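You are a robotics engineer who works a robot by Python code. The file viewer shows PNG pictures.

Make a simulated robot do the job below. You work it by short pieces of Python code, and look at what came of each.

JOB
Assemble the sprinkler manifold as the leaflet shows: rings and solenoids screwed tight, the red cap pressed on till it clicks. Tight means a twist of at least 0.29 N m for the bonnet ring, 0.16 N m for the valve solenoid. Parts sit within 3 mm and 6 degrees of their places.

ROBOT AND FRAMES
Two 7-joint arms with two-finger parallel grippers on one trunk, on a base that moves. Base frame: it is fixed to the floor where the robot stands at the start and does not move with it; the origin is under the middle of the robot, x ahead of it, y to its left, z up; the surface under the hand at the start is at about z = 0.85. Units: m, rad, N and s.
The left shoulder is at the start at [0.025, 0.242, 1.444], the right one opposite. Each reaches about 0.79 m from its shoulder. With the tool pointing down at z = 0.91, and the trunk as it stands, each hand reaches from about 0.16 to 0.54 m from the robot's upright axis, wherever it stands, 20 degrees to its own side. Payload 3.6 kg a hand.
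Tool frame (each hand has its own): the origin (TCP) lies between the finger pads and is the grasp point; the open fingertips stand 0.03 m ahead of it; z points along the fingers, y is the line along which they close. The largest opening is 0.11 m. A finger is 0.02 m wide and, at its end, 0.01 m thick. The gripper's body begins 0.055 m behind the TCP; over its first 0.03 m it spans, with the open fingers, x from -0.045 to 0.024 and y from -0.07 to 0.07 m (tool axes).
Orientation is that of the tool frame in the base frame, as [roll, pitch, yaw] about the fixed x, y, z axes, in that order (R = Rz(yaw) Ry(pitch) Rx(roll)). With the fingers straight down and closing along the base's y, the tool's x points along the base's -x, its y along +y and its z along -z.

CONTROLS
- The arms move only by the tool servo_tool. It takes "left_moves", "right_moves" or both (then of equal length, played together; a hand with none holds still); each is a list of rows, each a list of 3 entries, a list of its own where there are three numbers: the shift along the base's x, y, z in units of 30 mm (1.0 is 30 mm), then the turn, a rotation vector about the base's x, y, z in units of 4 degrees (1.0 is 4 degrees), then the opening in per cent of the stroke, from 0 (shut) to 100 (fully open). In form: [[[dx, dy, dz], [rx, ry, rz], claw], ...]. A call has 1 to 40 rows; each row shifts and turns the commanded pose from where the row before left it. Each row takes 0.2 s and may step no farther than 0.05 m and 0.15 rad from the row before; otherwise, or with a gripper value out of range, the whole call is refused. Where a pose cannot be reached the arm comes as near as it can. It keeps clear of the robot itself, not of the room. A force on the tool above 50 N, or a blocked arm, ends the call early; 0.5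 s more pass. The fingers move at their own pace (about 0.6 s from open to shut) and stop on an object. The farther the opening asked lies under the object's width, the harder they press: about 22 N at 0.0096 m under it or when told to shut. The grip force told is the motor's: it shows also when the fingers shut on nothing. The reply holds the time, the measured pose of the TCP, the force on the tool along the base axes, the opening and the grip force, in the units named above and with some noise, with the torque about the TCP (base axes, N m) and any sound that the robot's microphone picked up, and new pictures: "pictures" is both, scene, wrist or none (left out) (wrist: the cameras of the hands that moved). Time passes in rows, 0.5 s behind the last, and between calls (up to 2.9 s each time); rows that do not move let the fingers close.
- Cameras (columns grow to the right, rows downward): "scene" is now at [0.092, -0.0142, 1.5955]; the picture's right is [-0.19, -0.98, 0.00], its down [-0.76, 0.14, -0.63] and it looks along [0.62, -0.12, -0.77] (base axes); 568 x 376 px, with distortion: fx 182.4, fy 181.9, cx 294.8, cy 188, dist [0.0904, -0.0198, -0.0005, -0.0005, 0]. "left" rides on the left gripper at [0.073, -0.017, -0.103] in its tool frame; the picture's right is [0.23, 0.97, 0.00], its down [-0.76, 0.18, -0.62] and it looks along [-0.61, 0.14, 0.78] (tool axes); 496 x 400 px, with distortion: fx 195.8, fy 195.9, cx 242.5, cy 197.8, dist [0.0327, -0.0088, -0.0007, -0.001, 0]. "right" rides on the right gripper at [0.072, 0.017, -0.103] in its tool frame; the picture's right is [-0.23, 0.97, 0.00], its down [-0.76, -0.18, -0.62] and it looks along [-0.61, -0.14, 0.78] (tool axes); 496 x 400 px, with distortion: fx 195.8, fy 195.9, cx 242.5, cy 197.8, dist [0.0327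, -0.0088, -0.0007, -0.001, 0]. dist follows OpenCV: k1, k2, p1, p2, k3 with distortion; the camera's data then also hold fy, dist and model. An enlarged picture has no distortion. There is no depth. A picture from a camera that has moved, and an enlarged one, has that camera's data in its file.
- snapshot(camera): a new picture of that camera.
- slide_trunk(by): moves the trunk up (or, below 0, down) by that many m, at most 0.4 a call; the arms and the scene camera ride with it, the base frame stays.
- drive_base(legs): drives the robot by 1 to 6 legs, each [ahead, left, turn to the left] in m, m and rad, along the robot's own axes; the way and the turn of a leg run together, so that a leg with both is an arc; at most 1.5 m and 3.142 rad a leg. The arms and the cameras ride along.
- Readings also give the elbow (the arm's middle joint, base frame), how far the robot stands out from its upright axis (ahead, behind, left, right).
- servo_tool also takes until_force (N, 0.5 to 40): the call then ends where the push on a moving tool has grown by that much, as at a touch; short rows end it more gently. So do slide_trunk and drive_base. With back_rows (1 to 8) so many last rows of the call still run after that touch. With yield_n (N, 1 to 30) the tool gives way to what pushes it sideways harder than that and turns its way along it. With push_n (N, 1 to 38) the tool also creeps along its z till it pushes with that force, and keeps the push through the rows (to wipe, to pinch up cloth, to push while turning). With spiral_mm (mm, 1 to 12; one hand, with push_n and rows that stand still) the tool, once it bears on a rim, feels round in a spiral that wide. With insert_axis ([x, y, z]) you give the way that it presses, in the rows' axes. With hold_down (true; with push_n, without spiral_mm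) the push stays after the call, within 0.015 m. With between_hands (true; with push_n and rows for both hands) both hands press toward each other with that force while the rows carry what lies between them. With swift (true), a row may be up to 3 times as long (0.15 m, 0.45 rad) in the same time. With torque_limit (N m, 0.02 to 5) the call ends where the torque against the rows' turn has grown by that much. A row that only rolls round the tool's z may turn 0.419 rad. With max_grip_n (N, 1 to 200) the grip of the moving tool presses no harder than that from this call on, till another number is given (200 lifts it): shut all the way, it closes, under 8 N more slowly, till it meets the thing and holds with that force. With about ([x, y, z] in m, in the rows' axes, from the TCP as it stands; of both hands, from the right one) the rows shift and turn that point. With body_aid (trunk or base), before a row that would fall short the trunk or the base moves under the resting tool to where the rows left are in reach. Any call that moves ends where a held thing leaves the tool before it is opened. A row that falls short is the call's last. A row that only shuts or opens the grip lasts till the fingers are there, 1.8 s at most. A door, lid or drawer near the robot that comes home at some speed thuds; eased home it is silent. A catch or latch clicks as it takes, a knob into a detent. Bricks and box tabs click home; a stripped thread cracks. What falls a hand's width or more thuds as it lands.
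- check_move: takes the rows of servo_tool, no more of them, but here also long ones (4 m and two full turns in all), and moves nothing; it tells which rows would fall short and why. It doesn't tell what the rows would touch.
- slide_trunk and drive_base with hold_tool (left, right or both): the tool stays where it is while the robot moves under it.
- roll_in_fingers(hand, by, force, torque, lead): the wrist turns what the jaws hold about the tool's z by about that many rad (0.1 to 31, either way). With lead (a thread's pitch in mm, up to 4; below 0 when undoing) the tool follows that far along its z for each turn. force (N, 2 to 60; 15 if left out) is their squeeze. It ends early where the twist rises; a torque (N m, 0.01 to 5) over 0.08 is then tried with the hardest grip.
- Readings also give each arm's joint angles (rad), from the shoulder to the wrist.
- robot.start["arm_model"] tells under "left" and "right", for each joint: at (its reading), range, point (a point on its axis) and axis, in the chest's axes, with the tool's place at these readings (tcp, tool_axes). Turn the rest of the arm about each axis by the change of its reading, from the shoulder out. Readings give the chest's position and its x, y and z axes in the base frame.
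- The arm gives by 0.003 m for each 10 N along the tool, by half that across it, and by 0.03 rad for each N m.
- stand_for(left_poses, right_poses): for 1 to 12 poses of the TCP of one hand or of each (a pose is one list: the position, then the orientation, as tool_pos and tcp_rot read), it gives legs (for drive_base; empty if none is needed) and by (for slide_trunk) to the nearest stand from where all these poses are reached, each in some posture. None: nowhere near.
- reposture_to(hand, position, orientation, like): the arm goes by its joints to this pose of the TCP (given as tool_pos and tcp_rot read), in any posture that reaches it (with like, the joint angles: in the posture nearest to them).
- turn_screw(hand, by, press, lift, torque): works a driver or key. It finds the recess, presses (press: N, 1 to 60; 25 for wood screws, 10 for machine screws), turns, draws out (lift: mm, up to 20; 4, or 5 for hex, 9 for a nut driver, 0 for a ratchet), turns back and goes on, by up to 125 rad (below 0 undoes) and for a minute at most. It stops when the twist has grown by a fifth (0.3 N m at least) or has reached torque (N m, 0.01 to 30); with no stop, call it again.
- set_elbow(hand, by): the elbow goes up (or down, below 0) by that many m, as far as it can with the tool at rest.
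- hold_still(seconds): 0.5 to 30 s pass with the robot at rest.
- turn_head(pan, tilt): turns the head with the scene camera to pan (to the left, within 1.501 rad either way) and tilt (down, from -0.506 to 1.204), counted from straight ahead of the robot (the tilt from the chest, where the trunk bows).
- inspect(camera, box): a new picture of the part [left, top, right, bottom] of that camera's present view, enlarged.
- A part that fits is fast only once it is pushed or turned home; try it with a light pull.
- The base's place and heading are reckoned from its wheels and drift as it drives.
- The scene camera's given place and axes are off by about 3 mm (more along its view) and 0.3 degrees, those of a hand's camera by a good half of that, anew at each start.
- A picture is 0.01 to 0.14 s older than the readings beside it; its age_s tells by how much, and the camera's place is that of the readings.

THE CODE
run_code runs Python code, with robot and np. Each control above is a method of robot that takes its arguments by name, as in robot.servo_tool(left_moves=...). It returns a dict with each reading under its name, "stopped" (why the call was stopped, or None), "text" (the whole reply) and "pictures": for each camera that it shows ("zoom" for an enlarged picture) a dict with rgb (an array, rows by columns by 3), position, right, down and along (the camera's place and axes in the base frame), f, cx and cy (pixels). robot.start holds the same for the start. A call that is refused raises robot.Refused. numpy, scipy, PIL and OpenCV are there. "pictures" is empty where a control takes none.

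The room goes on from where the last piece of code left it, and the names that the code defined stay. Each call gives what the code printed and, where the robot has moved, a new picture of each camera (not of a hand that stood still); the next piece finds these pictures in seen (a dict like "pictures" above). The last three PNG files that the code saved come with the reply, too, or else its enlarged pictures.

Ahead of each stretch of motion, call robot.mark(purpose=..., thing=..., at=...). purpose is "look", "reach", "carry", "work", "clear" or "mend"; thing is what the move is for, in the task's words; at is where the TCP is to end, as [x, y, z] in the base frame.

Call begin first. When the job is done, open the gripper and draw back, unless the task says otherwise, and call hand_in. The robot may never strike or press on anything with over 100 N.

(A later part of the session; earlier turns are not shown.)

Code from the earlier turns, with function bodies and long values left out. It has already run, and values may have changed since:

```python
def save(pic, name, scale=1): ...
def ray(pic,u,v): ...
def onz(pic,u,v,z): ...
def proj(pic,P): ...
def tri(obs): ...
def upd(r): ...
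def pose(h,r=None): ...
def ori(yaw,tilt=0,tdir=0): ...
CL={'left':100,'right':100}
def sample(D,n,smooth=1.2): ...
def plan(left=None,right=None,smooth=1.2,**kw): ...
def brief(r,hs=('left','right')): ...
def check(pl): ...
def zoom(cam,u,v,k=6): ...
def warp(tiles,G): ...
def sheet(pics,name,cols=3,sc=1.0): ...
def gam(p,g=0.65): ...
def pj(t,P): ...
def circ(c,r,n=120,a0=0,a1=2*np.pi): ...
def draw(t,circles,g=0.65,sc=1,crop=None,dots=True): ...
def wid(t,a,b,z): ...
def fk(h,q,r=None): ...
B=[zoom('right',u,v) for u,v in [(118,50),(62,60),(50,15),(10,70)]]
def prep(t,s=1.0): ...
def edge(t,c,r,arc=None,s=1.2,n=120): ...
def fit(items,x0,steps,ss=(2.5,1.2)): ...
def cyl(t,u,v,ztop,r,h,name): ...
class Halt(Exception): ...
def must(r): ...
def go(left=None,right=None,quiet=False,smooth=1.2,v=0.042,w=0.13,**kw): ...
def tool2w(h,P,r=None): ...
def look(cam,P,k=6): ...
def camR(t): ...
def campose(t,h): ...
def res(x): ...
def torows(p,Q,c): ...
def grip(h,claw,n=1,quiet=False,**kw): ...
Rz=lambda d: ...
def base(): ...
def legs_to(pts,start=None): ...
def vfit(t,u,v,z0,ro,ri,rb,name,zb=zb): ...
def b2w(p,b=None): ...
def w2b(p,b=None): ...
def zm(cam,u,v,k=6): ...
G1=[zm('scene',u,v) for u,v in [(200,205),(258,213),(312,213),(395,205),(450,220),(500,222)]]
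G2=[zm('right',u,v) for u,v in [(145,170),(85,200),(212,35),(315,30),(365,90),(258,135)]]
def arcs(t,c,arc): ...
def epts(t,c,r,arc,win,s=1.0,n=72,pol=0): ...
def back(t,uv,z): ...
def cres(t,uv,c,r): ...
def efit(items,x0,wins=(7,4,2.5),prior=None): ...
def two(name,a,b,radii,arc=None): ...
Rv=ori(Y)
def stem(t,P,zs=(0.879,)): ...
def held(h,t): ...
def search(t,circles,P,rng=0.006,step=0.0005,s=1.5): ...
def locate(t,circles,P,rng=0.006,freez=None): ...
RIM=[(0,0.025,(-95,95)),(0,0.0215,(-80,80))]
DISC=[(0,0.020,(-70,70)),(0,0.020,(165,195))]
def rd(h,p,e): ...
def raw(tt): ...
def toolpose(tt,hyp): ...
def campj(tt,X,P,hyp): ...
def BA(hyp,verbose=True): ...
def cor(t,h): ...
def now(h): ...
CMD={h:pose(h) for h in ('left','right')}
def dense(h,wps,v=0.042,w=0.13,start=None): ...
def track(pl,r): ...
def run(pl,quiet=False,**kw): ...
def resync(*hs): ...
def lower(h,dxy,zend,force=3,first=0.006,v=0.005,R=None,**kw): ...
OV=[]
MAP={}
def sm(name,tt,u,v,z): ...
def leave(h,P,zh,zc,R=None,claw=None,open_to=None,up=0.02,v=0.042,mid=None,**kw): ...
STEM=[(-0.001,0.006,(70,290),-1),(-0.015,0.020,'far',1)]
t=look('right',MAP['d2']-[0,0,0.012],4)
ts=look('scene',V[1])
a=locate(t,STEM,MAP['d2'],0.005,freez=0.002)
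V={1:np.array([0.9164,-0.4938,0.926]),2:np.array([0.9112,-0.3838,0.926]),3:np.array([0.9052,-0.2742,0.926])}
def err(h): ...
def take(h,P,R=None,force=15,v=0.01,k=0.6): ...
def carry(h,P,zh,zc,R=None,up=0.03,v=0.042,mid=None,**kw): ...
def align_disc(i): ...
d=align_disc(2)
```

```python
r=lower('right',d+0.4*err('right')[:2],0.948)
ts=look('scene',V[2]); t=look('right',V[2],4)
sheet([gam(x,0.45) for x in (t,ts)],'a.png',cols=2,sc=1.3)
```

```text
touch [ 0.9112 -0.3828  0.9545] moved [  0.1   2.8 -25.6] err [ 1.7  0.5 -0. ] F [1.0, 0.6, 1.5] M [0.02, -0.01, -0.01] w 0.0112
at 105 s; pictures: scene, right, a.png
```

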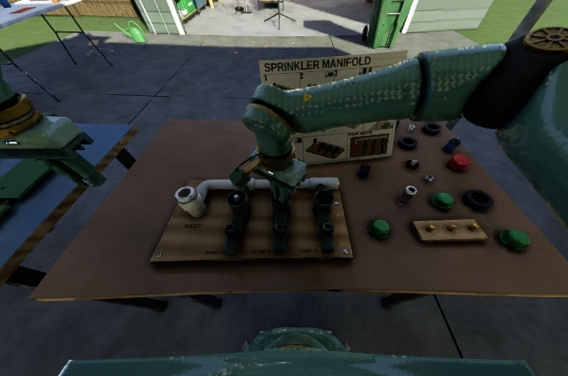

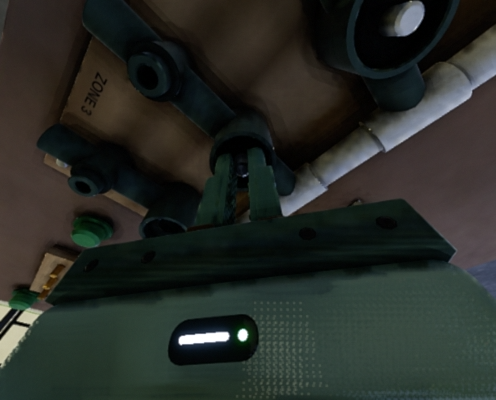

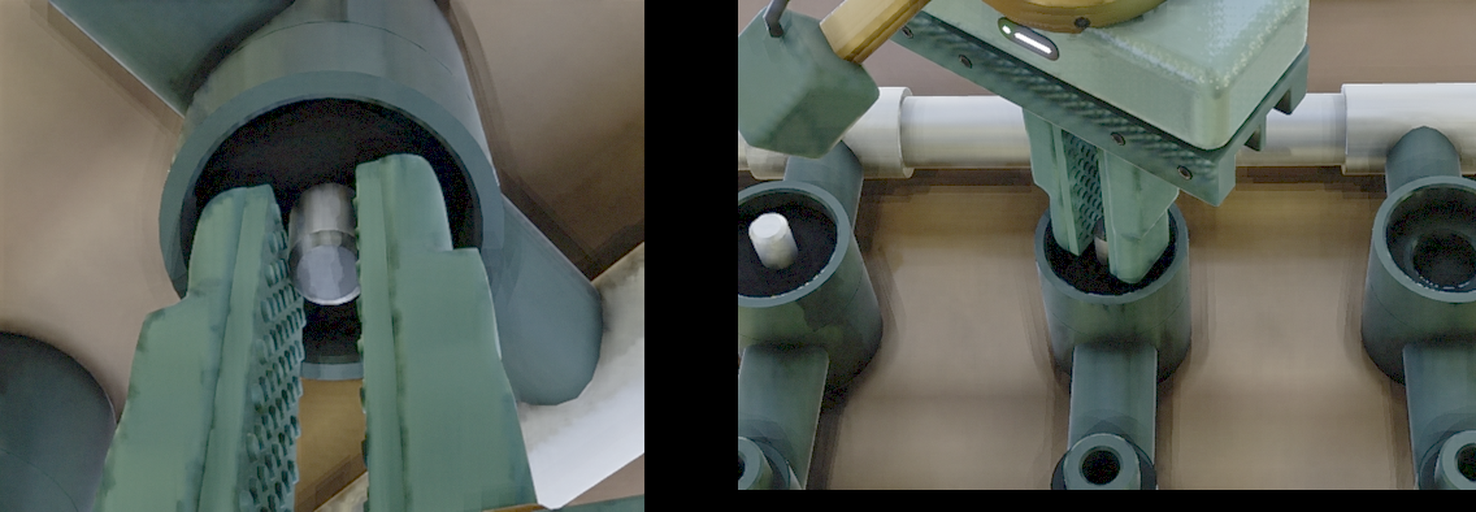

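```python
tq=look('scene',[0.707,0.035,0.87])
a=locate(tq,[(-0.001,0.006,None),(-0.015,0.020,'far')],[0.707,0.033,0.876],0.008); print(a); MAP['d1']=a[0]
robot.mark(purpose='reach', thing='diaphragm', at=[MAP['d1'][0],MAP['d1'][1],0.896])
r=leave('right',MAP['d1'],0.919,0.99,ori(-35),claw=36,open_to=16)
t=look('right',MAP['d1']-[0,0,0.012],4); ts=look('scene',V[2])
a=locate(t,STEM,MAP['d1'],0.005,freez=0.002); print(a)
sheet([draw(t,[(a[0]-[0,0,.001],0.006),(a[0]-[0,0,0.015],0.02)],0.5),draw(ts,[(V[2],0.025),(V[2]+[0,0,0.007],0.006)],0.45,sc=2.5,crop=(V[2],200))],'a.png',cols=2,sc=1.3)
```

```text
(array([0.7096, 0.033 , 0.876 ]), 0.27, [72, 68])
right [0.7087 0.0335 0.917 ] yaw -34.7 z [ 0.002  0.001 -1.   ] F [0.6, 0.1, -0.3] M [-0.01, -0.05, 0.02] w 0.0394 gf 0.0 
   q [1.85, 0.712, -2.005, 0.997, -1.759, 1.566, -2.719] elb [0.9889, 0.0848, 1.1733]
t 109.2 base [1.336, -0.3268, -3.093] chest [1.2804, -0.3291, 1.1612] out [0.668, 0.292, 0.607, 0.497] ["right joints allow a turn about the tool's z of: [5.76, -0.175]", 'stops so far: 1']
   err [-0.7  0.4 -1.5]
(array([0.7077, 0.0319, 0.8769]), 0.27, [72, 71])
at 109 s; pictures: scene, right, a.png
```

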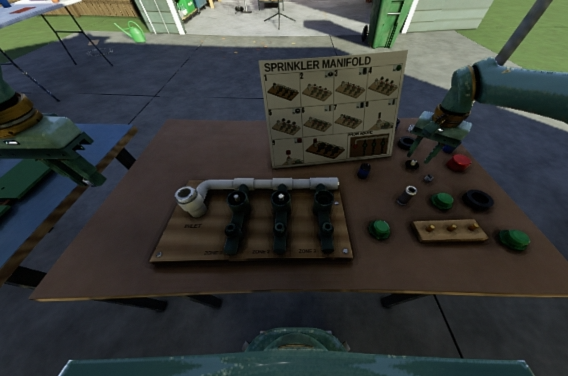

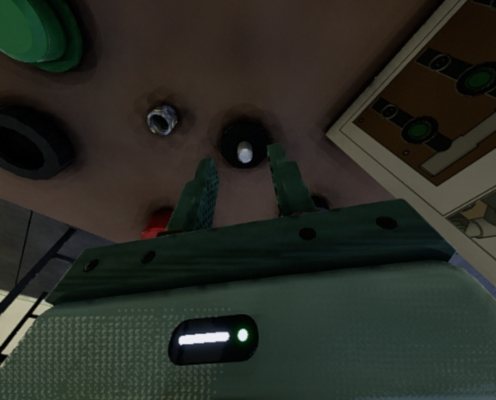

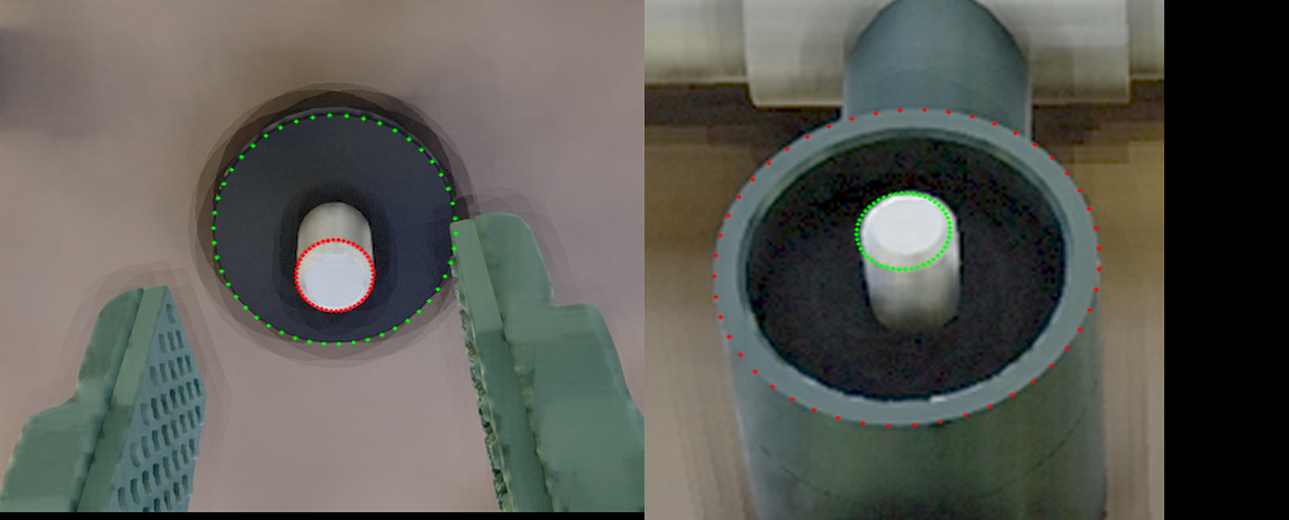

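```python
K=[look('right',MAP['s2']),look('right',MAP['g2'],4),look('right',MAP['r3'],4)]
take('right',[a[0][0],a[0][1],0.897],ori(-35))
robot.mark(purpose='carry', thing='diaphragm', at=[V[3][0],V[3][1],0.955])
r=carry('right',V[3]-[0.0015,0,0],0.980,1.003,Rv)
d=align_disc(3)
sheet([gam(k,0.5) for k in K],'b.png')
```

```text
right [0.7089 0.0329 0.8969] yaw -34.7 z [ 0.002  0.001 -1.   ] F [-1.1, -0.1, 1.5] M [0.0, 0.06, 0.02] w 0.011 gf 12.9 
   q [1.805, 0.7, -1.995, 0.97, -1.752, 1.525, -2.71] elb [0.9847, 0.0825, 1.1627]
t 111.7 base [1.336, -0.3268, -3.093] chest [1.2804, -0.3291, 1.1612] out [0.669, 0.292, 0.607, 0.494] ["right joints allow a turn about the tool's z of: [5.76, -0.175]", 'stops so far: 1']
   err [ 0.6  1.  -0.8]
right [ 0.9032 -0.2736  0.9798] yaw -29.9 z [-0.002 -0.003 -1.   ] F [0.4, -0.6, 0.4] M [0.0, 0.0, 0.0] w 0.011 gf 13.2 
   q [1.988, 0.443, -1.817, 1.923, -1.897, 1.632, -1.627] elb [0.9562, 0.0073, 1.2212]
t 115.3 base [1.336, -0.3268, -3.093] chest [1.2805, -0.3292, 1.1612] out [0.495, 0.292, 0.607, 0.414] ["right joints allow a turn about the tool's z of: [5.236, -1.396]", 'stops so far: 1']
   err [-0.4  0.5 -0.2]
hand (array([ 0.9043, -0.2747,  0.926 ]), 0.67, [68, 70]) (array([ 0.9045, -0.2749,  0.9462]), 0.26, [69, 71]) tool [0.0017 0.0003 0.0336] offset [-0.1461  0.1368] err [-0.375  0.45  -0.15 ]
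at 115 s; pictures: scene, right, a.png, b.png
```

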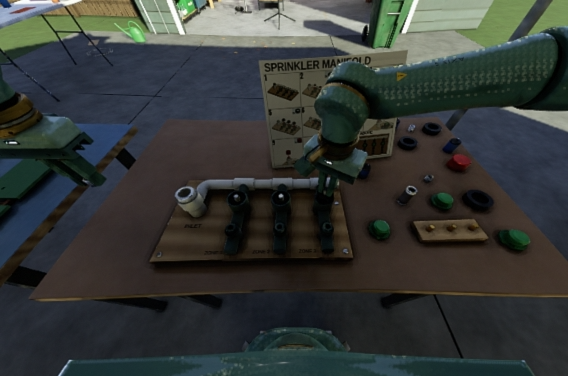

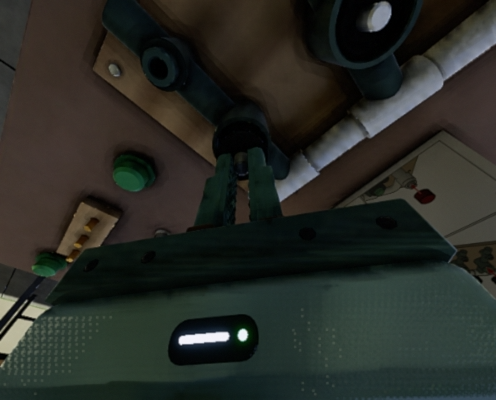

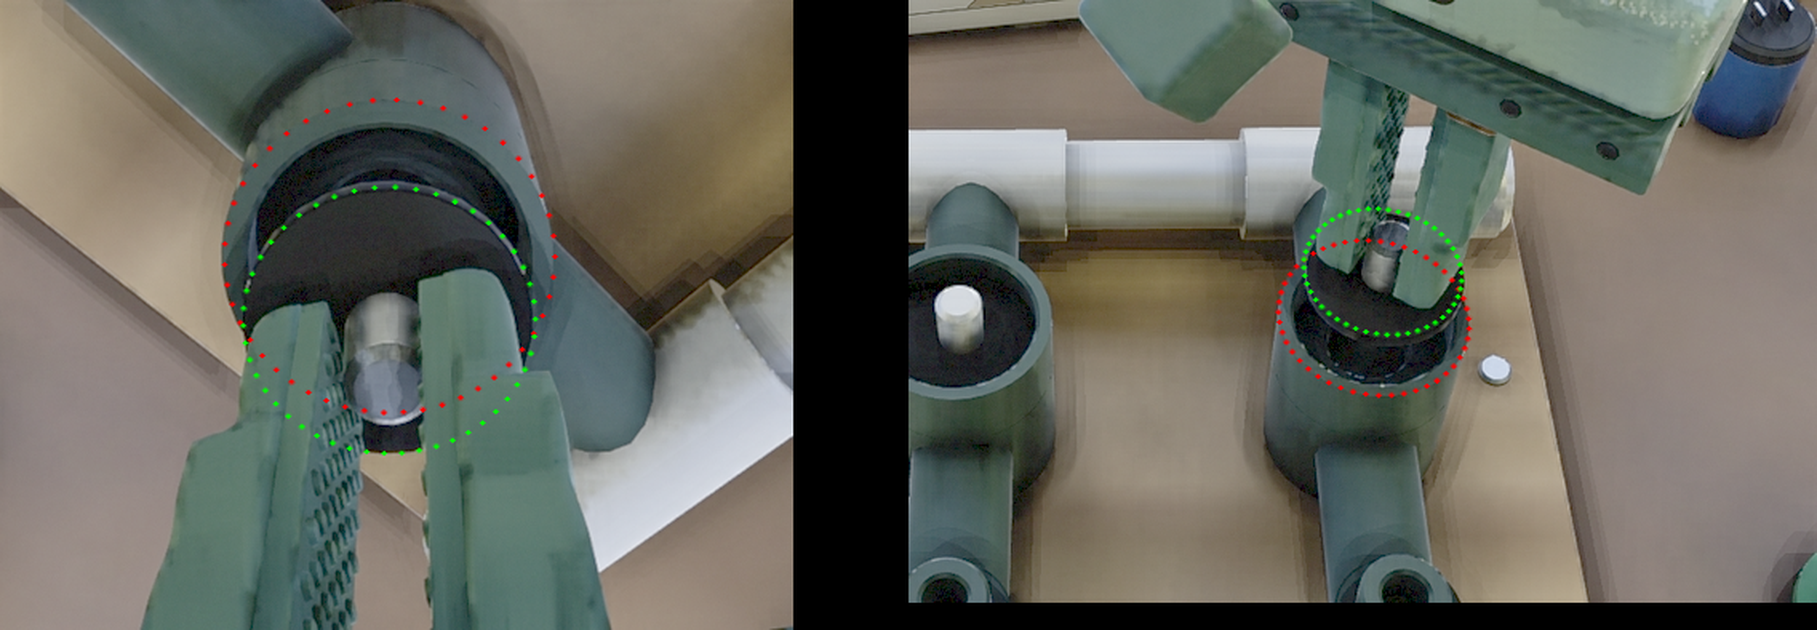

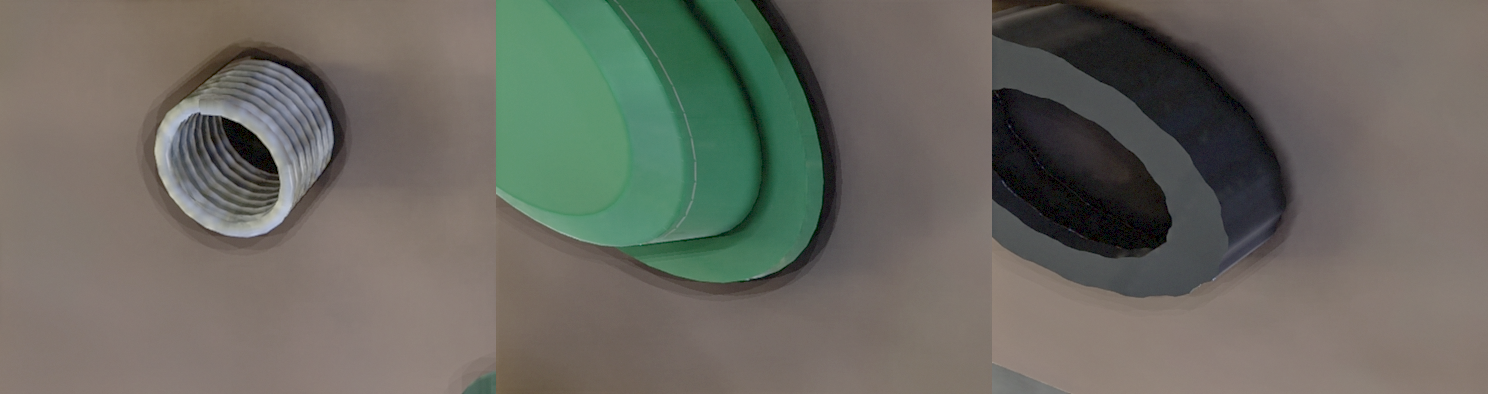

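```python
r=lower('right',[-0.0008,0.0],0.948)
ts=look('scene',V[3]); t=look('right',V[3],4)
tl=look('left',tool2w('left',[0,0,0.03]),6)
sheet([gam(x,0.45) for x in (t,ts,tl)],'a.png',cols=3,sc=1.1)
```

```text
touch [ 0.9032 -0.2741  0.9534] moved [  0.   -0.5 -26.4] err [ 0.4 -0.  -0. ] F [0.5, -0.2, -0.3] M [-0.02, 0.01, -0.02] w 0.011
at 117 s; pictures: scene, right, a.png
```

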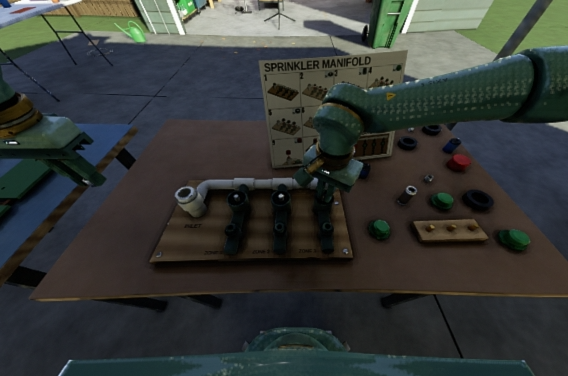

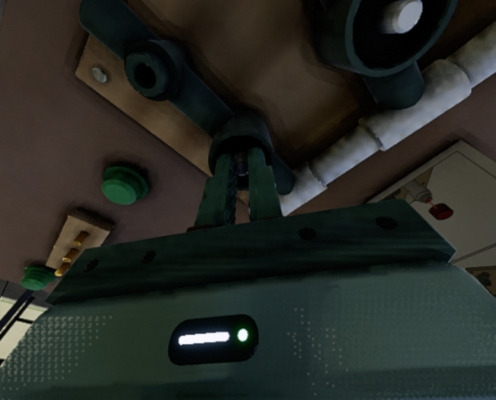

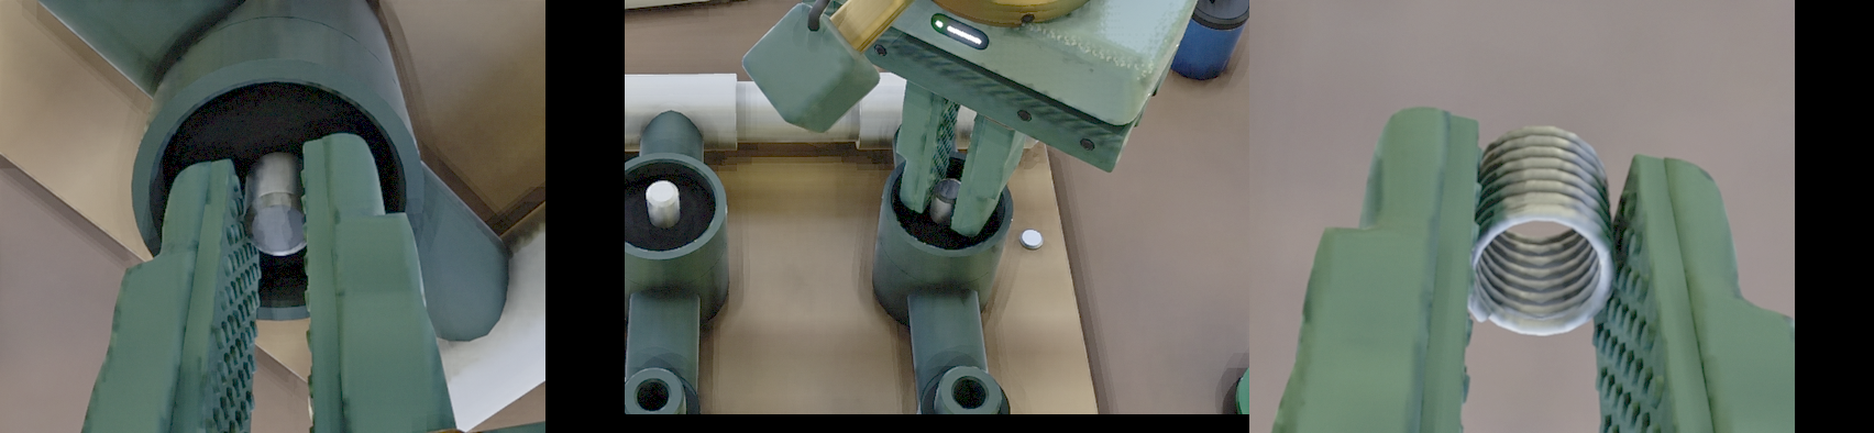

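```python
def w_leave(h,P,zh,zc,R=None,claw=None,up=0.02,v=0.042,mid=None):
    p,R0=CMD[h]; P=np.array(P,float); d=P[:2]-p[:2]; L=np.linalg.norm(d); e=d/L
    wps=[([p[0],p[1],p[2]+up],R0,None,0.015),([*(p[:2]+e*min(0.03,L*0.2)),max(zc,p[2]+up)],R0,None,0.035)]
    if mid: wps+=mid
    wps+=[([*(P[:2]-e*min(0.025,L*0.2)),zc],R,claw,v),([P[0],P[1],max(zh+0.014,zc-0.025)],R,claw,0.03),([P[0],P[1],zh+0.012],R,claw,0.025),([P[0],P[1],zh],R,claw,0.010)]
    return wps
def both(left=None,right=None,open_l=None,open_r=None,**kw):
    if open_l is not None: CL['left']=open_l
    if open_r is not None: CL['right']=open_r
    pl=plan(left=left,right=right)
    if open_l is not None or open_r is not None:
        for k in pl: pl[k].insert(0,[[0,0,0],[0,0,0],CL[k.split('_')[0]]])
    tx=robot.check_move(**{k:x[:40] for k,x in pl.items()})['text']
    if 'short' in tx: raise Halt(tx)
    return must(run(pl,**kw))
SPR=[(0,0.0087,(60,300),-1),(-0.019,0.0087,(-60,60),-1)]
a=locate(K[0],SPR,[0.7692,0.0588,0.868],0.004,freez=0.002); print(a); MAP['s2']=a[0]
RL=ori(20)
robot.mark(purpose='carry', thing='spring', at=[V[1][0],V[1][1],0.957])
r=both(left=[([0.925,-0.56,1.015],RL),([V[1][0],V[1][1],1.003],RL,None,0.02),([V[1][0],V[1][1],0.980],RL,None,0.008)],
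       right=w_leave('right',MAP['s2'],0.912,0.985,ori(-35),45),open_r=16)
tl=look('left',V[1]+[0,0,0.015],5); ts=look('scene',V[1]+[0,0,0.01]); t=look('right',MAP['s2']-[0,0,0.01],5)
a=locate(t,SPR,MAP['s2'],0.004,freez=0.002); print(a); MAP['s2']=a[0]
sheet([draw(tl,[(V[1],0.025),(V[1]+[0,0,0.007],0.006),(tool2w('left',[0,0,0.019]),0.0087),(tool2w('left',[0,0,0.039]),0.0087)],0.45),gam(ts,0.45),draw(t,[(a[0],0.0087),(a[0]-[0,0,0.019],0.0087)],0.5),draw(K[0],[(a[0],0.0087),(a[0]-[0,0,0.019],0.0087)],0.5)],'a.png',cols=2,sc=1.5)
```

```text
(array([0.7701, 0.06  , 0.8671]), 0.25, [68, 72])
left [ 0.9172 -0.492   0.9789] yaw 20.0 z [ 0.001  0.001 -1.   ] F [-0.2, -0.1, -0.1] M [-0.03, 0.0, -0.02] w 0.0162 gf 13.5 
   q [1.885, 0.7, -1.696, 2.046, 2.215, -1.799, 2.201] elb [1.0239, -0.7631, 1.1902]
right [0.7711 0.0599 0.9122] yaw -34.9 z [-0.001 -0.001 -1.   ] F [0.1, -1.0, 0.4] M [0.01, 0.02, 0.03] w 0.0497 gf 0.1 
   q [1.913, 0.96, -2.026, 1.367, -1.85, 1.524, -2.571] elb [1.0391, 0.142, 1.1821]
t 121.2 base [1.336, -0.3268, -3.093] chest [1.2805, -0.3288, 1.1612] out [0.605, 0.292, 0.485, 0.553] ["left joints allow a turn about the tool's z of: [5.76, -1.396]", "right joints allow a turn about the tool's z of: [5.934, -0.349]", 'stops so far: 1']
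   err [ 0.6  1.4 -0.8]
   err [ 0.7 -0.1  0.1]
(array([0.7693, 0.0596, 0.8675]), 0.19, [72, 61])
at 121 s; pictures: scene, right, left, a.png
```

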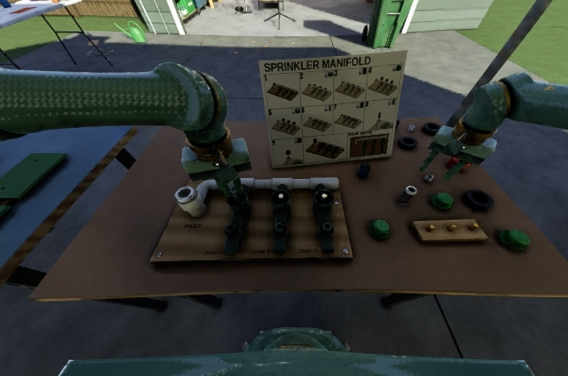

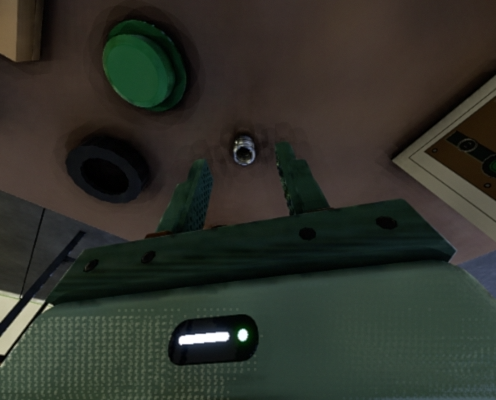

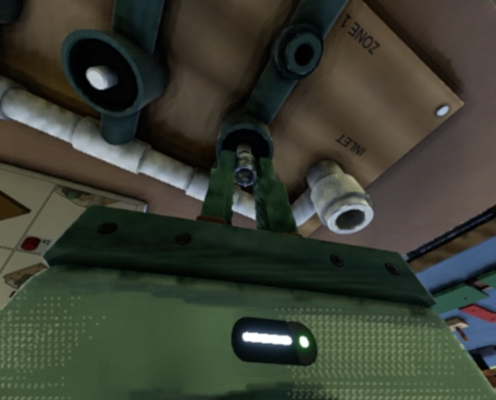

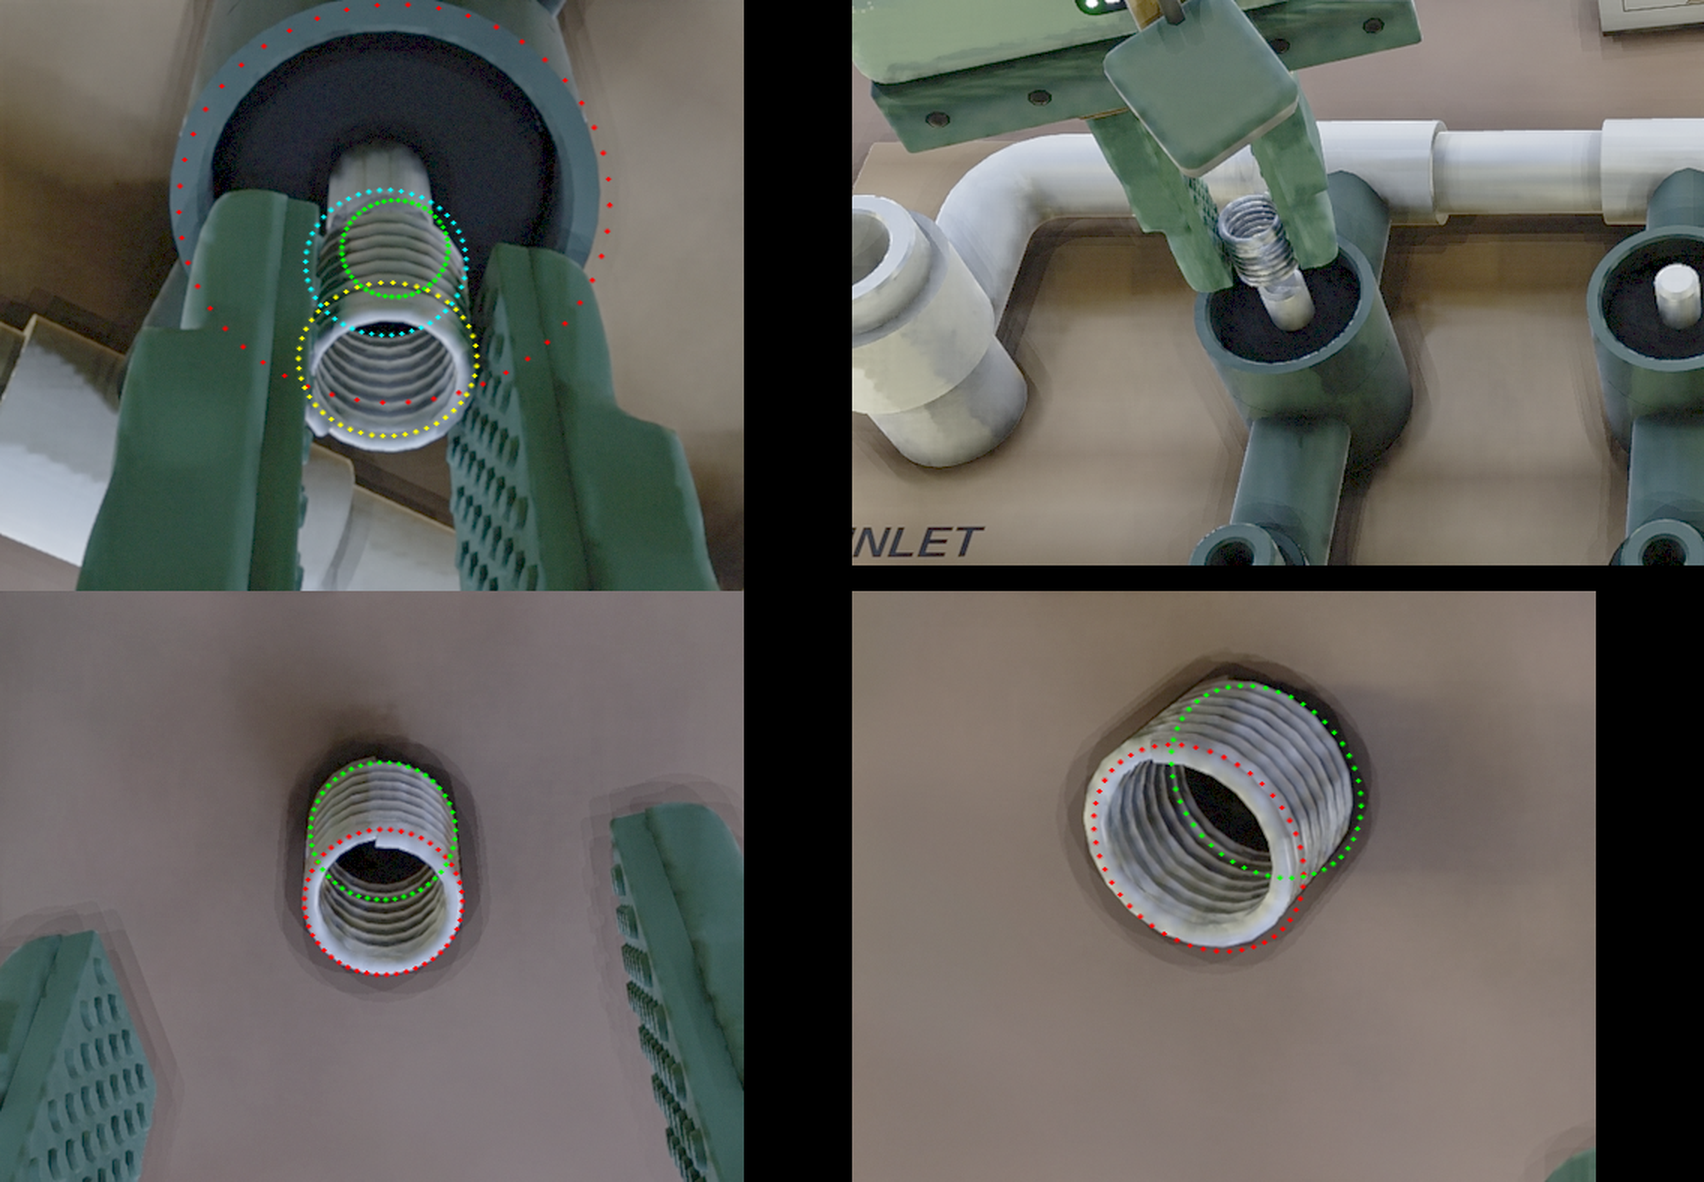

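```python
STB=[(0,0.006,(-85,85),-1)]
def align_spring(h,i,t,ts,ztop=0.019):
    p,R=pose(h); c=p+R.apply([0,0,ztop])
    rim=locate(t,[(0,0.025,(-80,80)),(0,0.0215,(-70,70))],V[i],0.004,freez=0.002)
    st=locate(t,STB,rim[0]-[0,0,0.008],0.002)
    sp=locate(t,[(0,0.0087,(130,230),-1),(-0.019,0.0087,(-50,50)),(0,0.0068,(-70,70))],c,0.003)
    d=(st[0]-sp[0])[:2]
    print('rim',rim,'stem',st,'spring',sp,'in tool',R.inv().apply(sp[0]-p),'\n offset',d*1000,'err',err(h)*1000)
    st2=locate(ts,STB,V[i]-[0,0,0.008],0.002); sh=st2[0]-st[0]
    sheet([draw(t,[(st[0],0.006),(sp[0],0.0087),(sp[0]-[0,0,0.019],0.0087),(rim[0],0.025)],0.45,sc=1.5),draw(ts,[(st2[0],0.006),(sp[0]+sh,0.0087),(sp[0]+sh-[0,0,0.019],0.0087)],0.45,sc=3.5,crop=(V[i]+[0,0,0.015],295))],'a.png',cols=2)
    return d
d=align_spring('left',1,tl,ts)
```

```text
rim (array([ 0.9164, -0.4925,  0.9262]), 0.55, [64, 56]) stem (array([ 0.9151, -0.4933,  0.9182]), 0.38, [63]) spring (array([ 0.9155, -0.4931,  0.9599]), 0.47, [69, 53, 72]) in tool [-0.0019  0.0005  0.019 ] 
 offset [-0.4521 -0.2374] err [ 0.6    1.35  -0.825]
at 121 s; pictures: a.png
```

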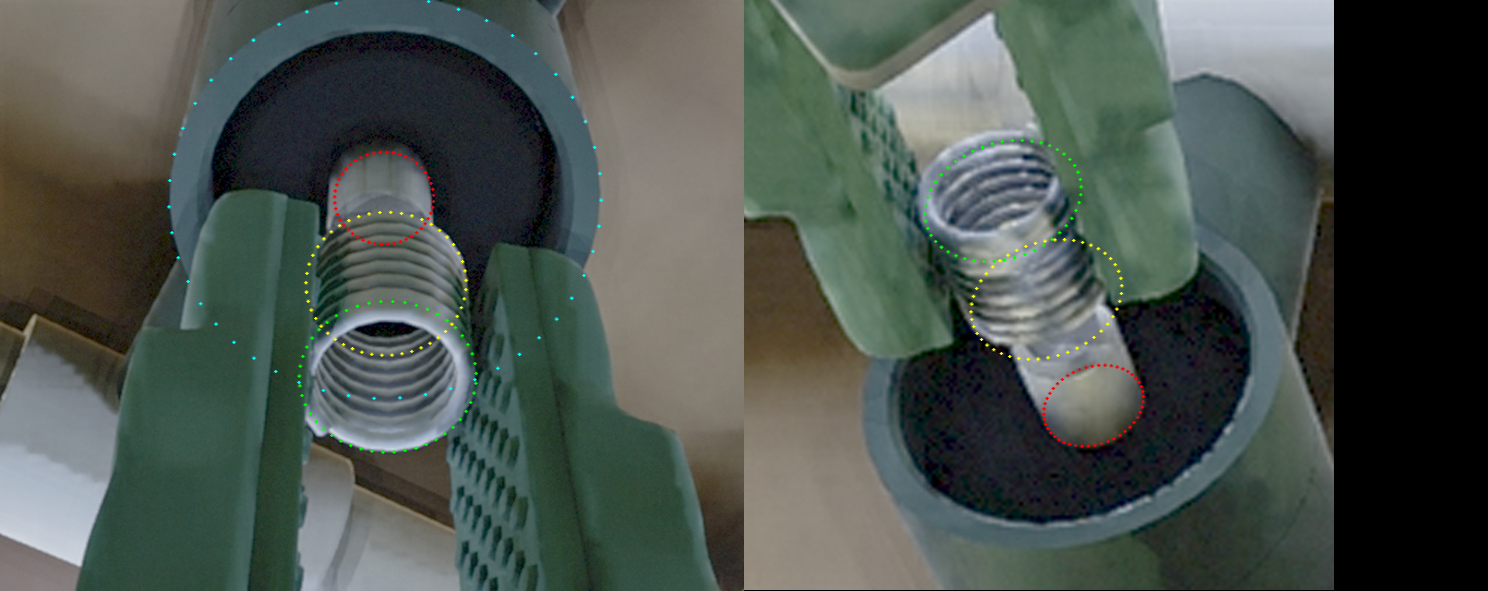

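```python
r=lower('left',[0.001,0.0015],0.954,first=0.003,force=3,v=0.004)
ts=look('scene',V[1]); tl=look('left',V[1],5)
sheet([gam(x,0.45) for x in (tl,ts)],'a.png',cols=2,sc=1.5)
```

```text
touch [ 0.918  -0.4915  0.9697] moved [ 0.8  0.5 -9.2] err [ 0.4  0.4 -0. ] F [0.7, -0.2, 0.2] M [0.01, 0.0, -0.03] w 0.0161
at 123 s; pictures: scene, left, a.png
```

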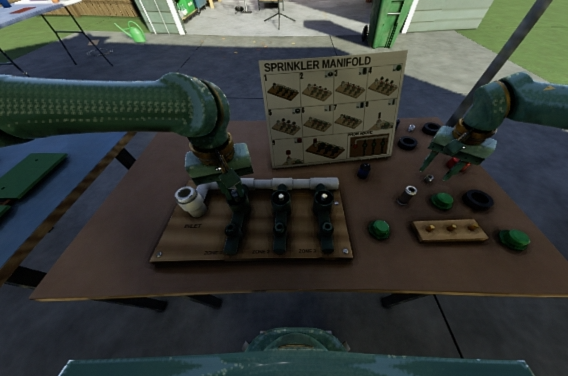

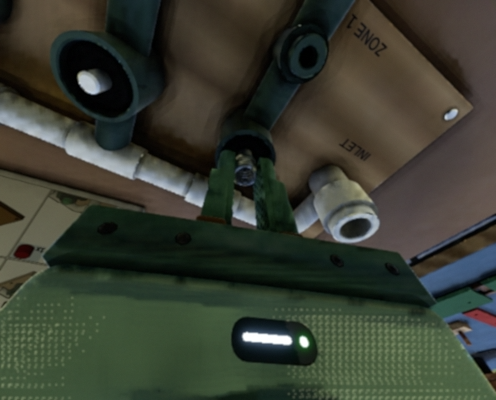

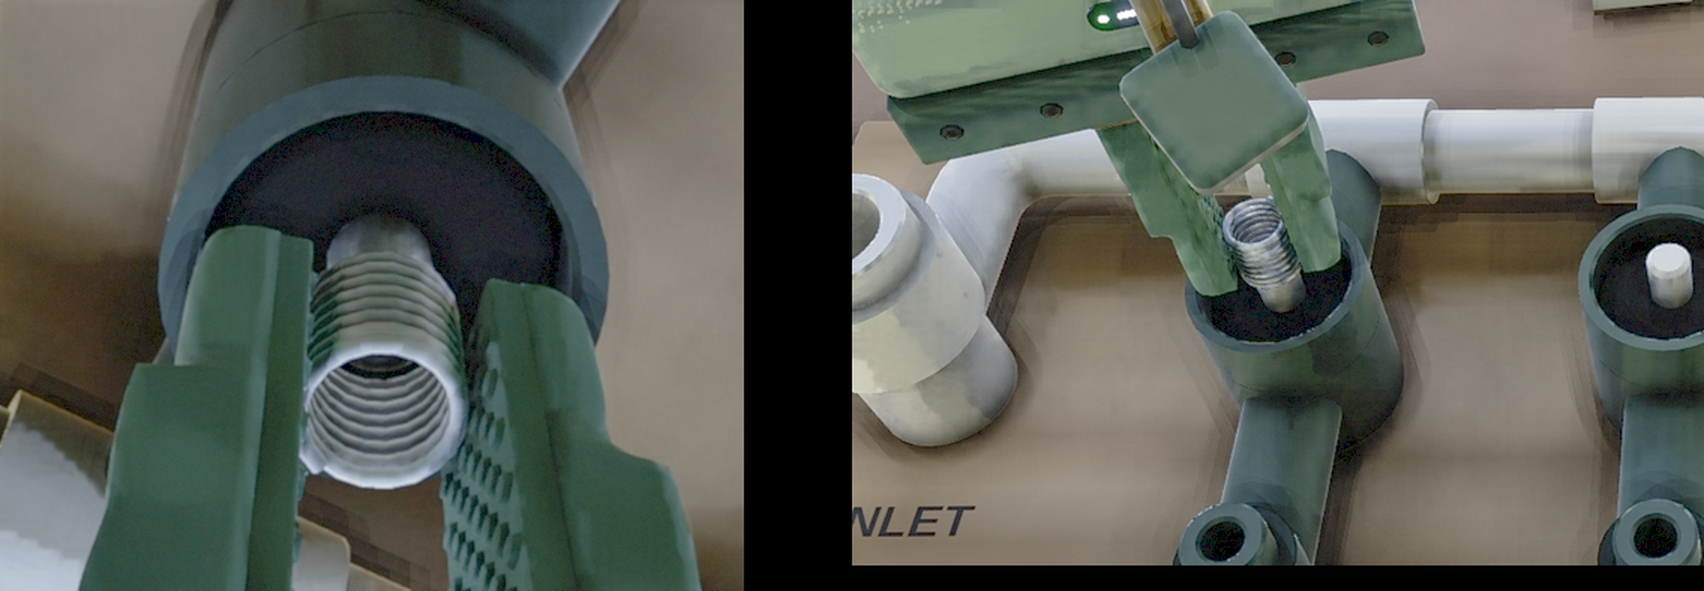

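```python
tl=look('left',V[1]+[0,0,0.012],6)
p,R=pose('left'); c=p+R.apply([-0.0019,0.0005,0.019])
rim=locate(tl,[(0,0.025,(-80,80)),(0,0.0215,(-70,70))],V[1],0.003,freez=0.002); print(rim,c)
s0=rim[0]
sheet([draw(tl,[],0.6,sc=3,crop=(V[1]+[0,0,0.012],400)),draw(tl,[(s0-[0,0,0.008],0.006),(s0+[0,0,0.007],0.006),(c,0.0087),(c-[0,0,0.019],0.0087),(c-[0,0,0.019],0.0068)],0.6,sc=3,crop=(V[1]+[0,0,0.012],400))],'a.png',cols=2)
sheet([draw(ts,[],0.6,sc=6,crop=(V[1]+[0,0,0.012],350))],'b.png',cols=1)
```

```text
(array([ 0.9166, -0.493 ,  0.9269]), 0.48, [46, 55]) [ 0.9164 -0.4926  0.9507]
at 123 s; pictures: a.png, b.png
```

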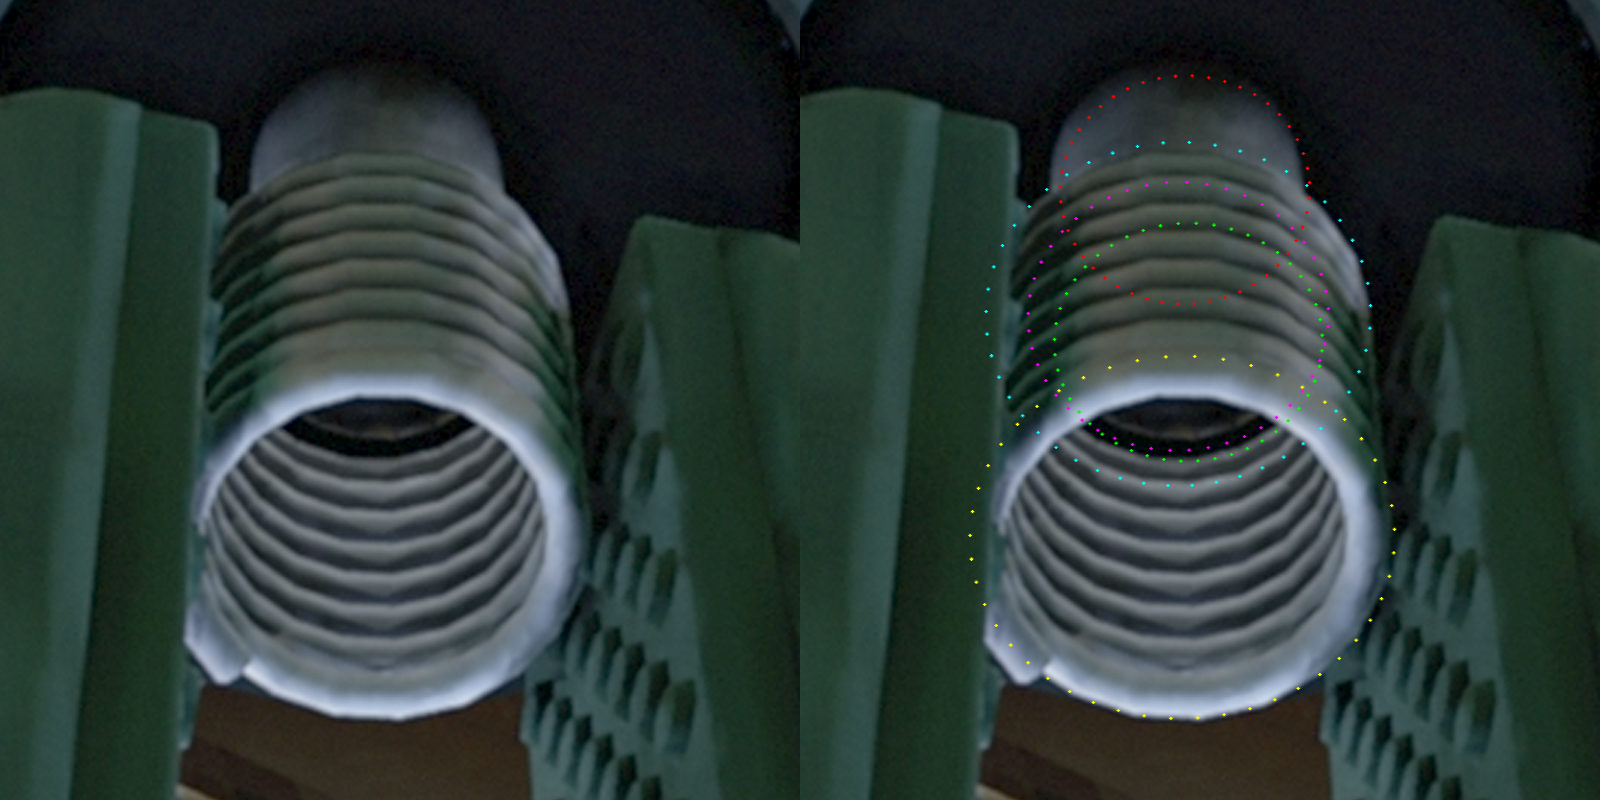

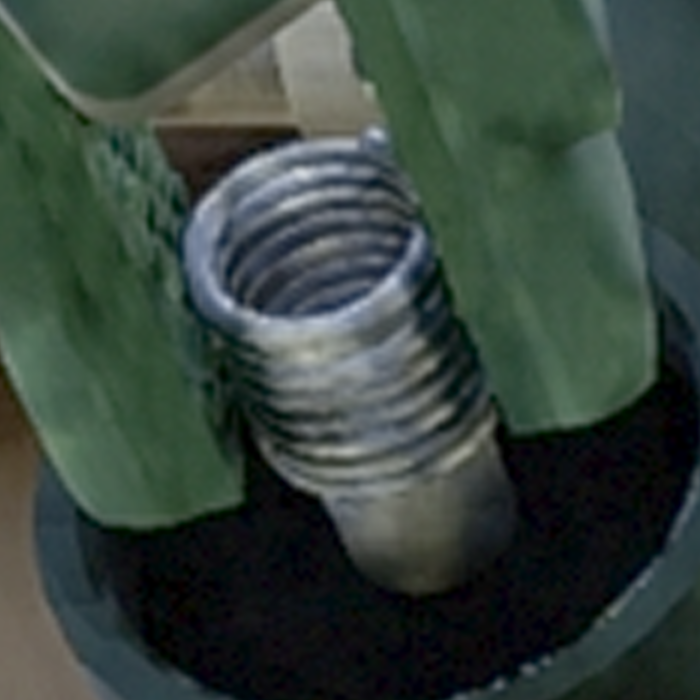

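```python
r=lower('left',[0.0,0.0],0.954,first=0.001,force=7,v=0.003)
ts=look('scene',V[1]); tl=look('left',V[1],5)
sheet([gam(x,0.45) for x in (tl,ts)],'a.png',cols=2,sc=1.5)
```

```text
NO touch [ 0.9184 -0.4919  0.9559] moved [  0.4  -0.4 -13.8] err [ 0.8 -0.   1.9] F [0.0, -1.7, 4.2] M [0.03, -0.04, -0.03] w 0.0161
at 124 s; pictures: scene, left, a.png
```

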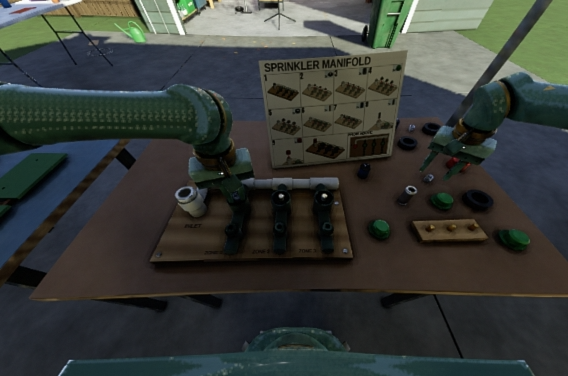

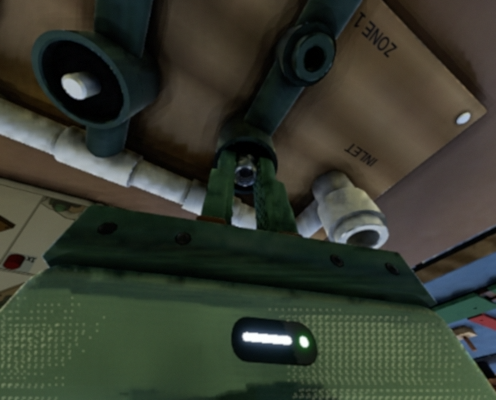

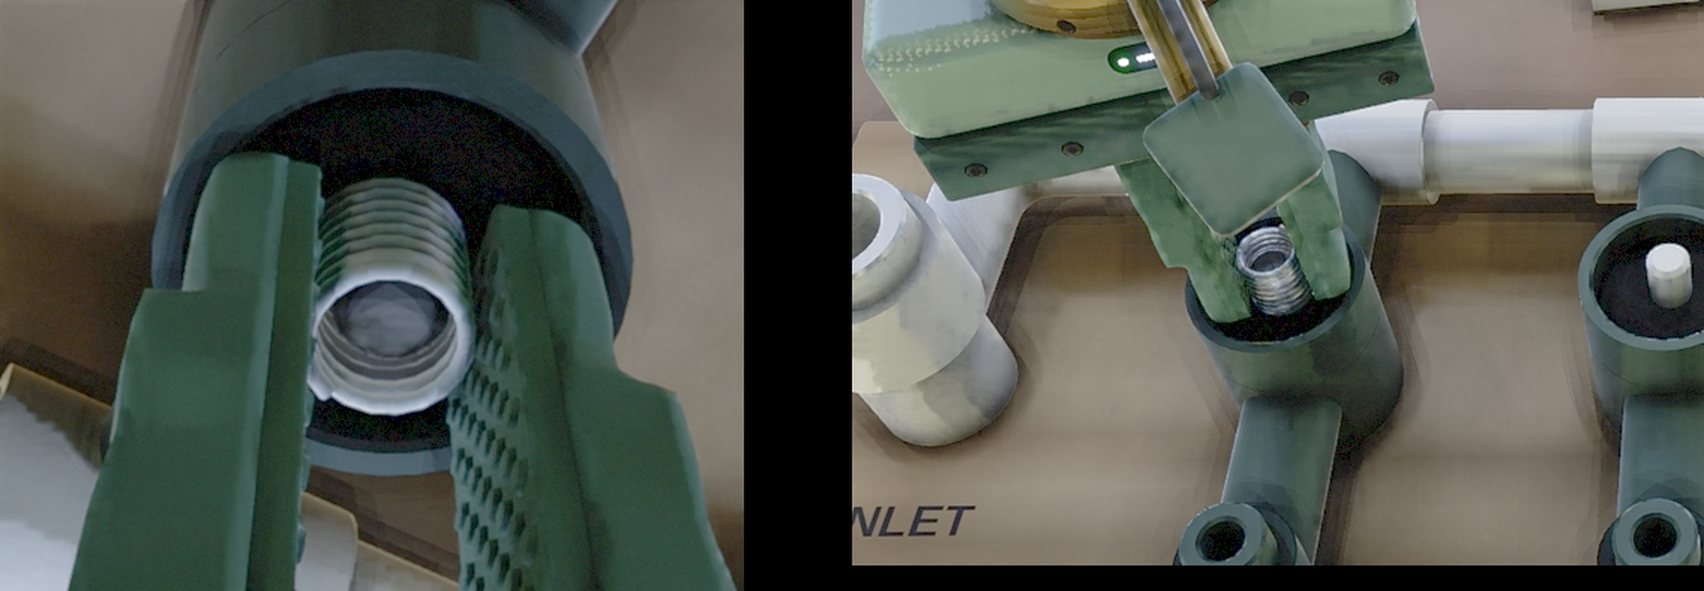

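```python
robot.mark(purpose='clear', thing='spring', at=[0.95,-0.75,1.03])
p=CMD['left'][0]; CL['left']=20
pl=plan(left=[(p+[0,0,0.025],None,20,0.015),([0.925,-0.53,1.02],None,20,0.03),([0.96,-0.75,1.04],ori(3),20)])
pl['left_moves'].insert(0,[[0,0,0.04],[0,0,0],20])
must(run(pl))
robot.mark(purpose='reach', thing='spring', at=[MAP['s2'][0],MAP['s2'][1],0.887])
take('right',[MAP['s2'][0],MAP['s2'][1],0.8875],ori(-35))
zt=pose('right')[0][2]-0.8675; print('top in tool',zt)
robot.mark(purpose='carry', thing='spring', at=[V[2][0],V[2][1],0.957])
r=carry('right',V[2]-[0.001,0,0],0.978,1.0,Rv)
t=look('right',V[2]+[0,0,0.015],5); ts=look('scene',V[2]+[0,0,0.01])
def align_spring(h,i,t,ts,ztop=0.019):
    p,R=pose(h); c=p+R.apply([0,0,ztop])
    rim=locate(t,[(0,0.025,(-80,80)),(0,0.0215,(-70,70))],V[i],0.004,freez=0.002)
    az=np.arctan2(*(t['position'][:2]-rim[0][:2])[::-1])
    st=locate(t,[(0,0.006,(-100,-45),-1),(0,0.006,(45,100),-1)],rim[0]-[0,0,0.008],0.0)
    sp=locate(t,[(0,0.0084,(120,240),-1),(-0.0185,0.0084,(-60,60)),(0,0.0067,(-70,70))],c,0.003)
    d=(st[0]-sp[0])[:2]
    print('rim',rim,'stem',st,'spring',sp,'in tool',R.inv().apply(sp[0]-p),'\n offset',d*1000,'by rim',(rim[0]-sp[0])[:2]*1000,'err',err(h)*1000)
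    st2=locate(ts,STB,V[i]-[0,0,0.008],0.002); sh=st2[0]-st[0]
    sheet([draw(t,[(st[0],0.006),(sp[0],0.0084),(sp[0]-[0,0,0.0185],0.0084),(rim[0],0.025)],0.45,sc=2.5,crop=(V[i]+[0,0,0.015],380)),draw(ts,[(st2[0],0.006),(sp[0]+sh,0.0084),(sp[0]+sh-[0,0,0.0185],0.0084)],0.45,sc=4.5,crop=(V[i]+[0,0,0.015],380))],'a.png',cols=2)
    return d
d=align_spring('right',2,t,ts,zt)
```

```text
left [ 0.9594 -0.7514  1.0403] yaw 3.2 z [ 0.006  0.006 -1.   ] F [0.5, -0.5, 0.3] M [0.01, -0.03, 0.01] w 0.0222 gf 0.1 
   q [2.005, 1.424, -1.611, 2.023, 2.473, -2.182, 1.386] elb [1.2113, -0.8756, 1.1723]
t 127.1 base [1.336, -0.3268, -3.093] chest [1.2802, -0.3286, 1.1616] out [0.605, 0.292, 0.611, 0.553] ["left joints allow a turn about the tool's z of: [4.538, -1.571]", 'stops so far: 1']
   err [-0.5 -1.1 -0.7]
right [0.7705 0.0601 0.8875] yaw -34.8 z [ 0.001 -0.002 -1.   ] F [-1.0, 0.8, 1.6] M [0.02, 0.01, 0.0] w 0.0165 gf 13.1 
   q [1.852, 0.944, -2.018, 1.339, -1.841, 1.468, -2.557] elb [1.0359, 0.1406, 1.1665]
t 130.1 base [1.336, -0.3268, -3.093] chest [1.2803, -0.3286, 1.1616] out [0.606, 0.292, 0.611, 0.55] ["right joints allow a turn about the tool's z of: [5.585, -0.349]", 'stops so far: 1']
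   err [ 1.  -0.2 -0.2]
top in tool 0.019999999999999907
right [ 0.9107 -0.3845  0.9771] yaw -30.2 z [ 0.001 -0.001 -1.   ] F [0.4, 0.3, 0.4] M [0.03, -0.01, -0.01] w 0.0165 gf 13.0 
   q [1.934, 0.105, -1.747, 1.662, -1.901, 1.676, -1.552] elb [0.9395, -0.0981, 1.211]
t 134.3 base [1.336, -0.3268, -3.093] chest [1.2788, -0.3302, 1.1615] out [0.491, 0.292, 0.611, 0.308] ["right joints allow a turn about the tool's z of: [5.061, -1.396]", 'stops so far: 1']
   err [ 0.4 -0.5 -0.7]
rim (array([ 0.9101, -0.3846,  0.926 ]), 0.54, [62, 59]) stem (array([ 0.9102, -0.3839,  0.918 ]), 0.24, [72, 72]) spring (array([ 0.9096, -0.3837,  0.9571]), 0.43, [65, 70, 68]) in tool [-0.0014 -0.0001  0.02  ] 
 offset [ 0.6031 -0.2277] by rim [ 0.5191 -0.9104] err [ 0.375 -0.525 -0.675]
at 134 s; pictures: scene, right, left, a.png
```

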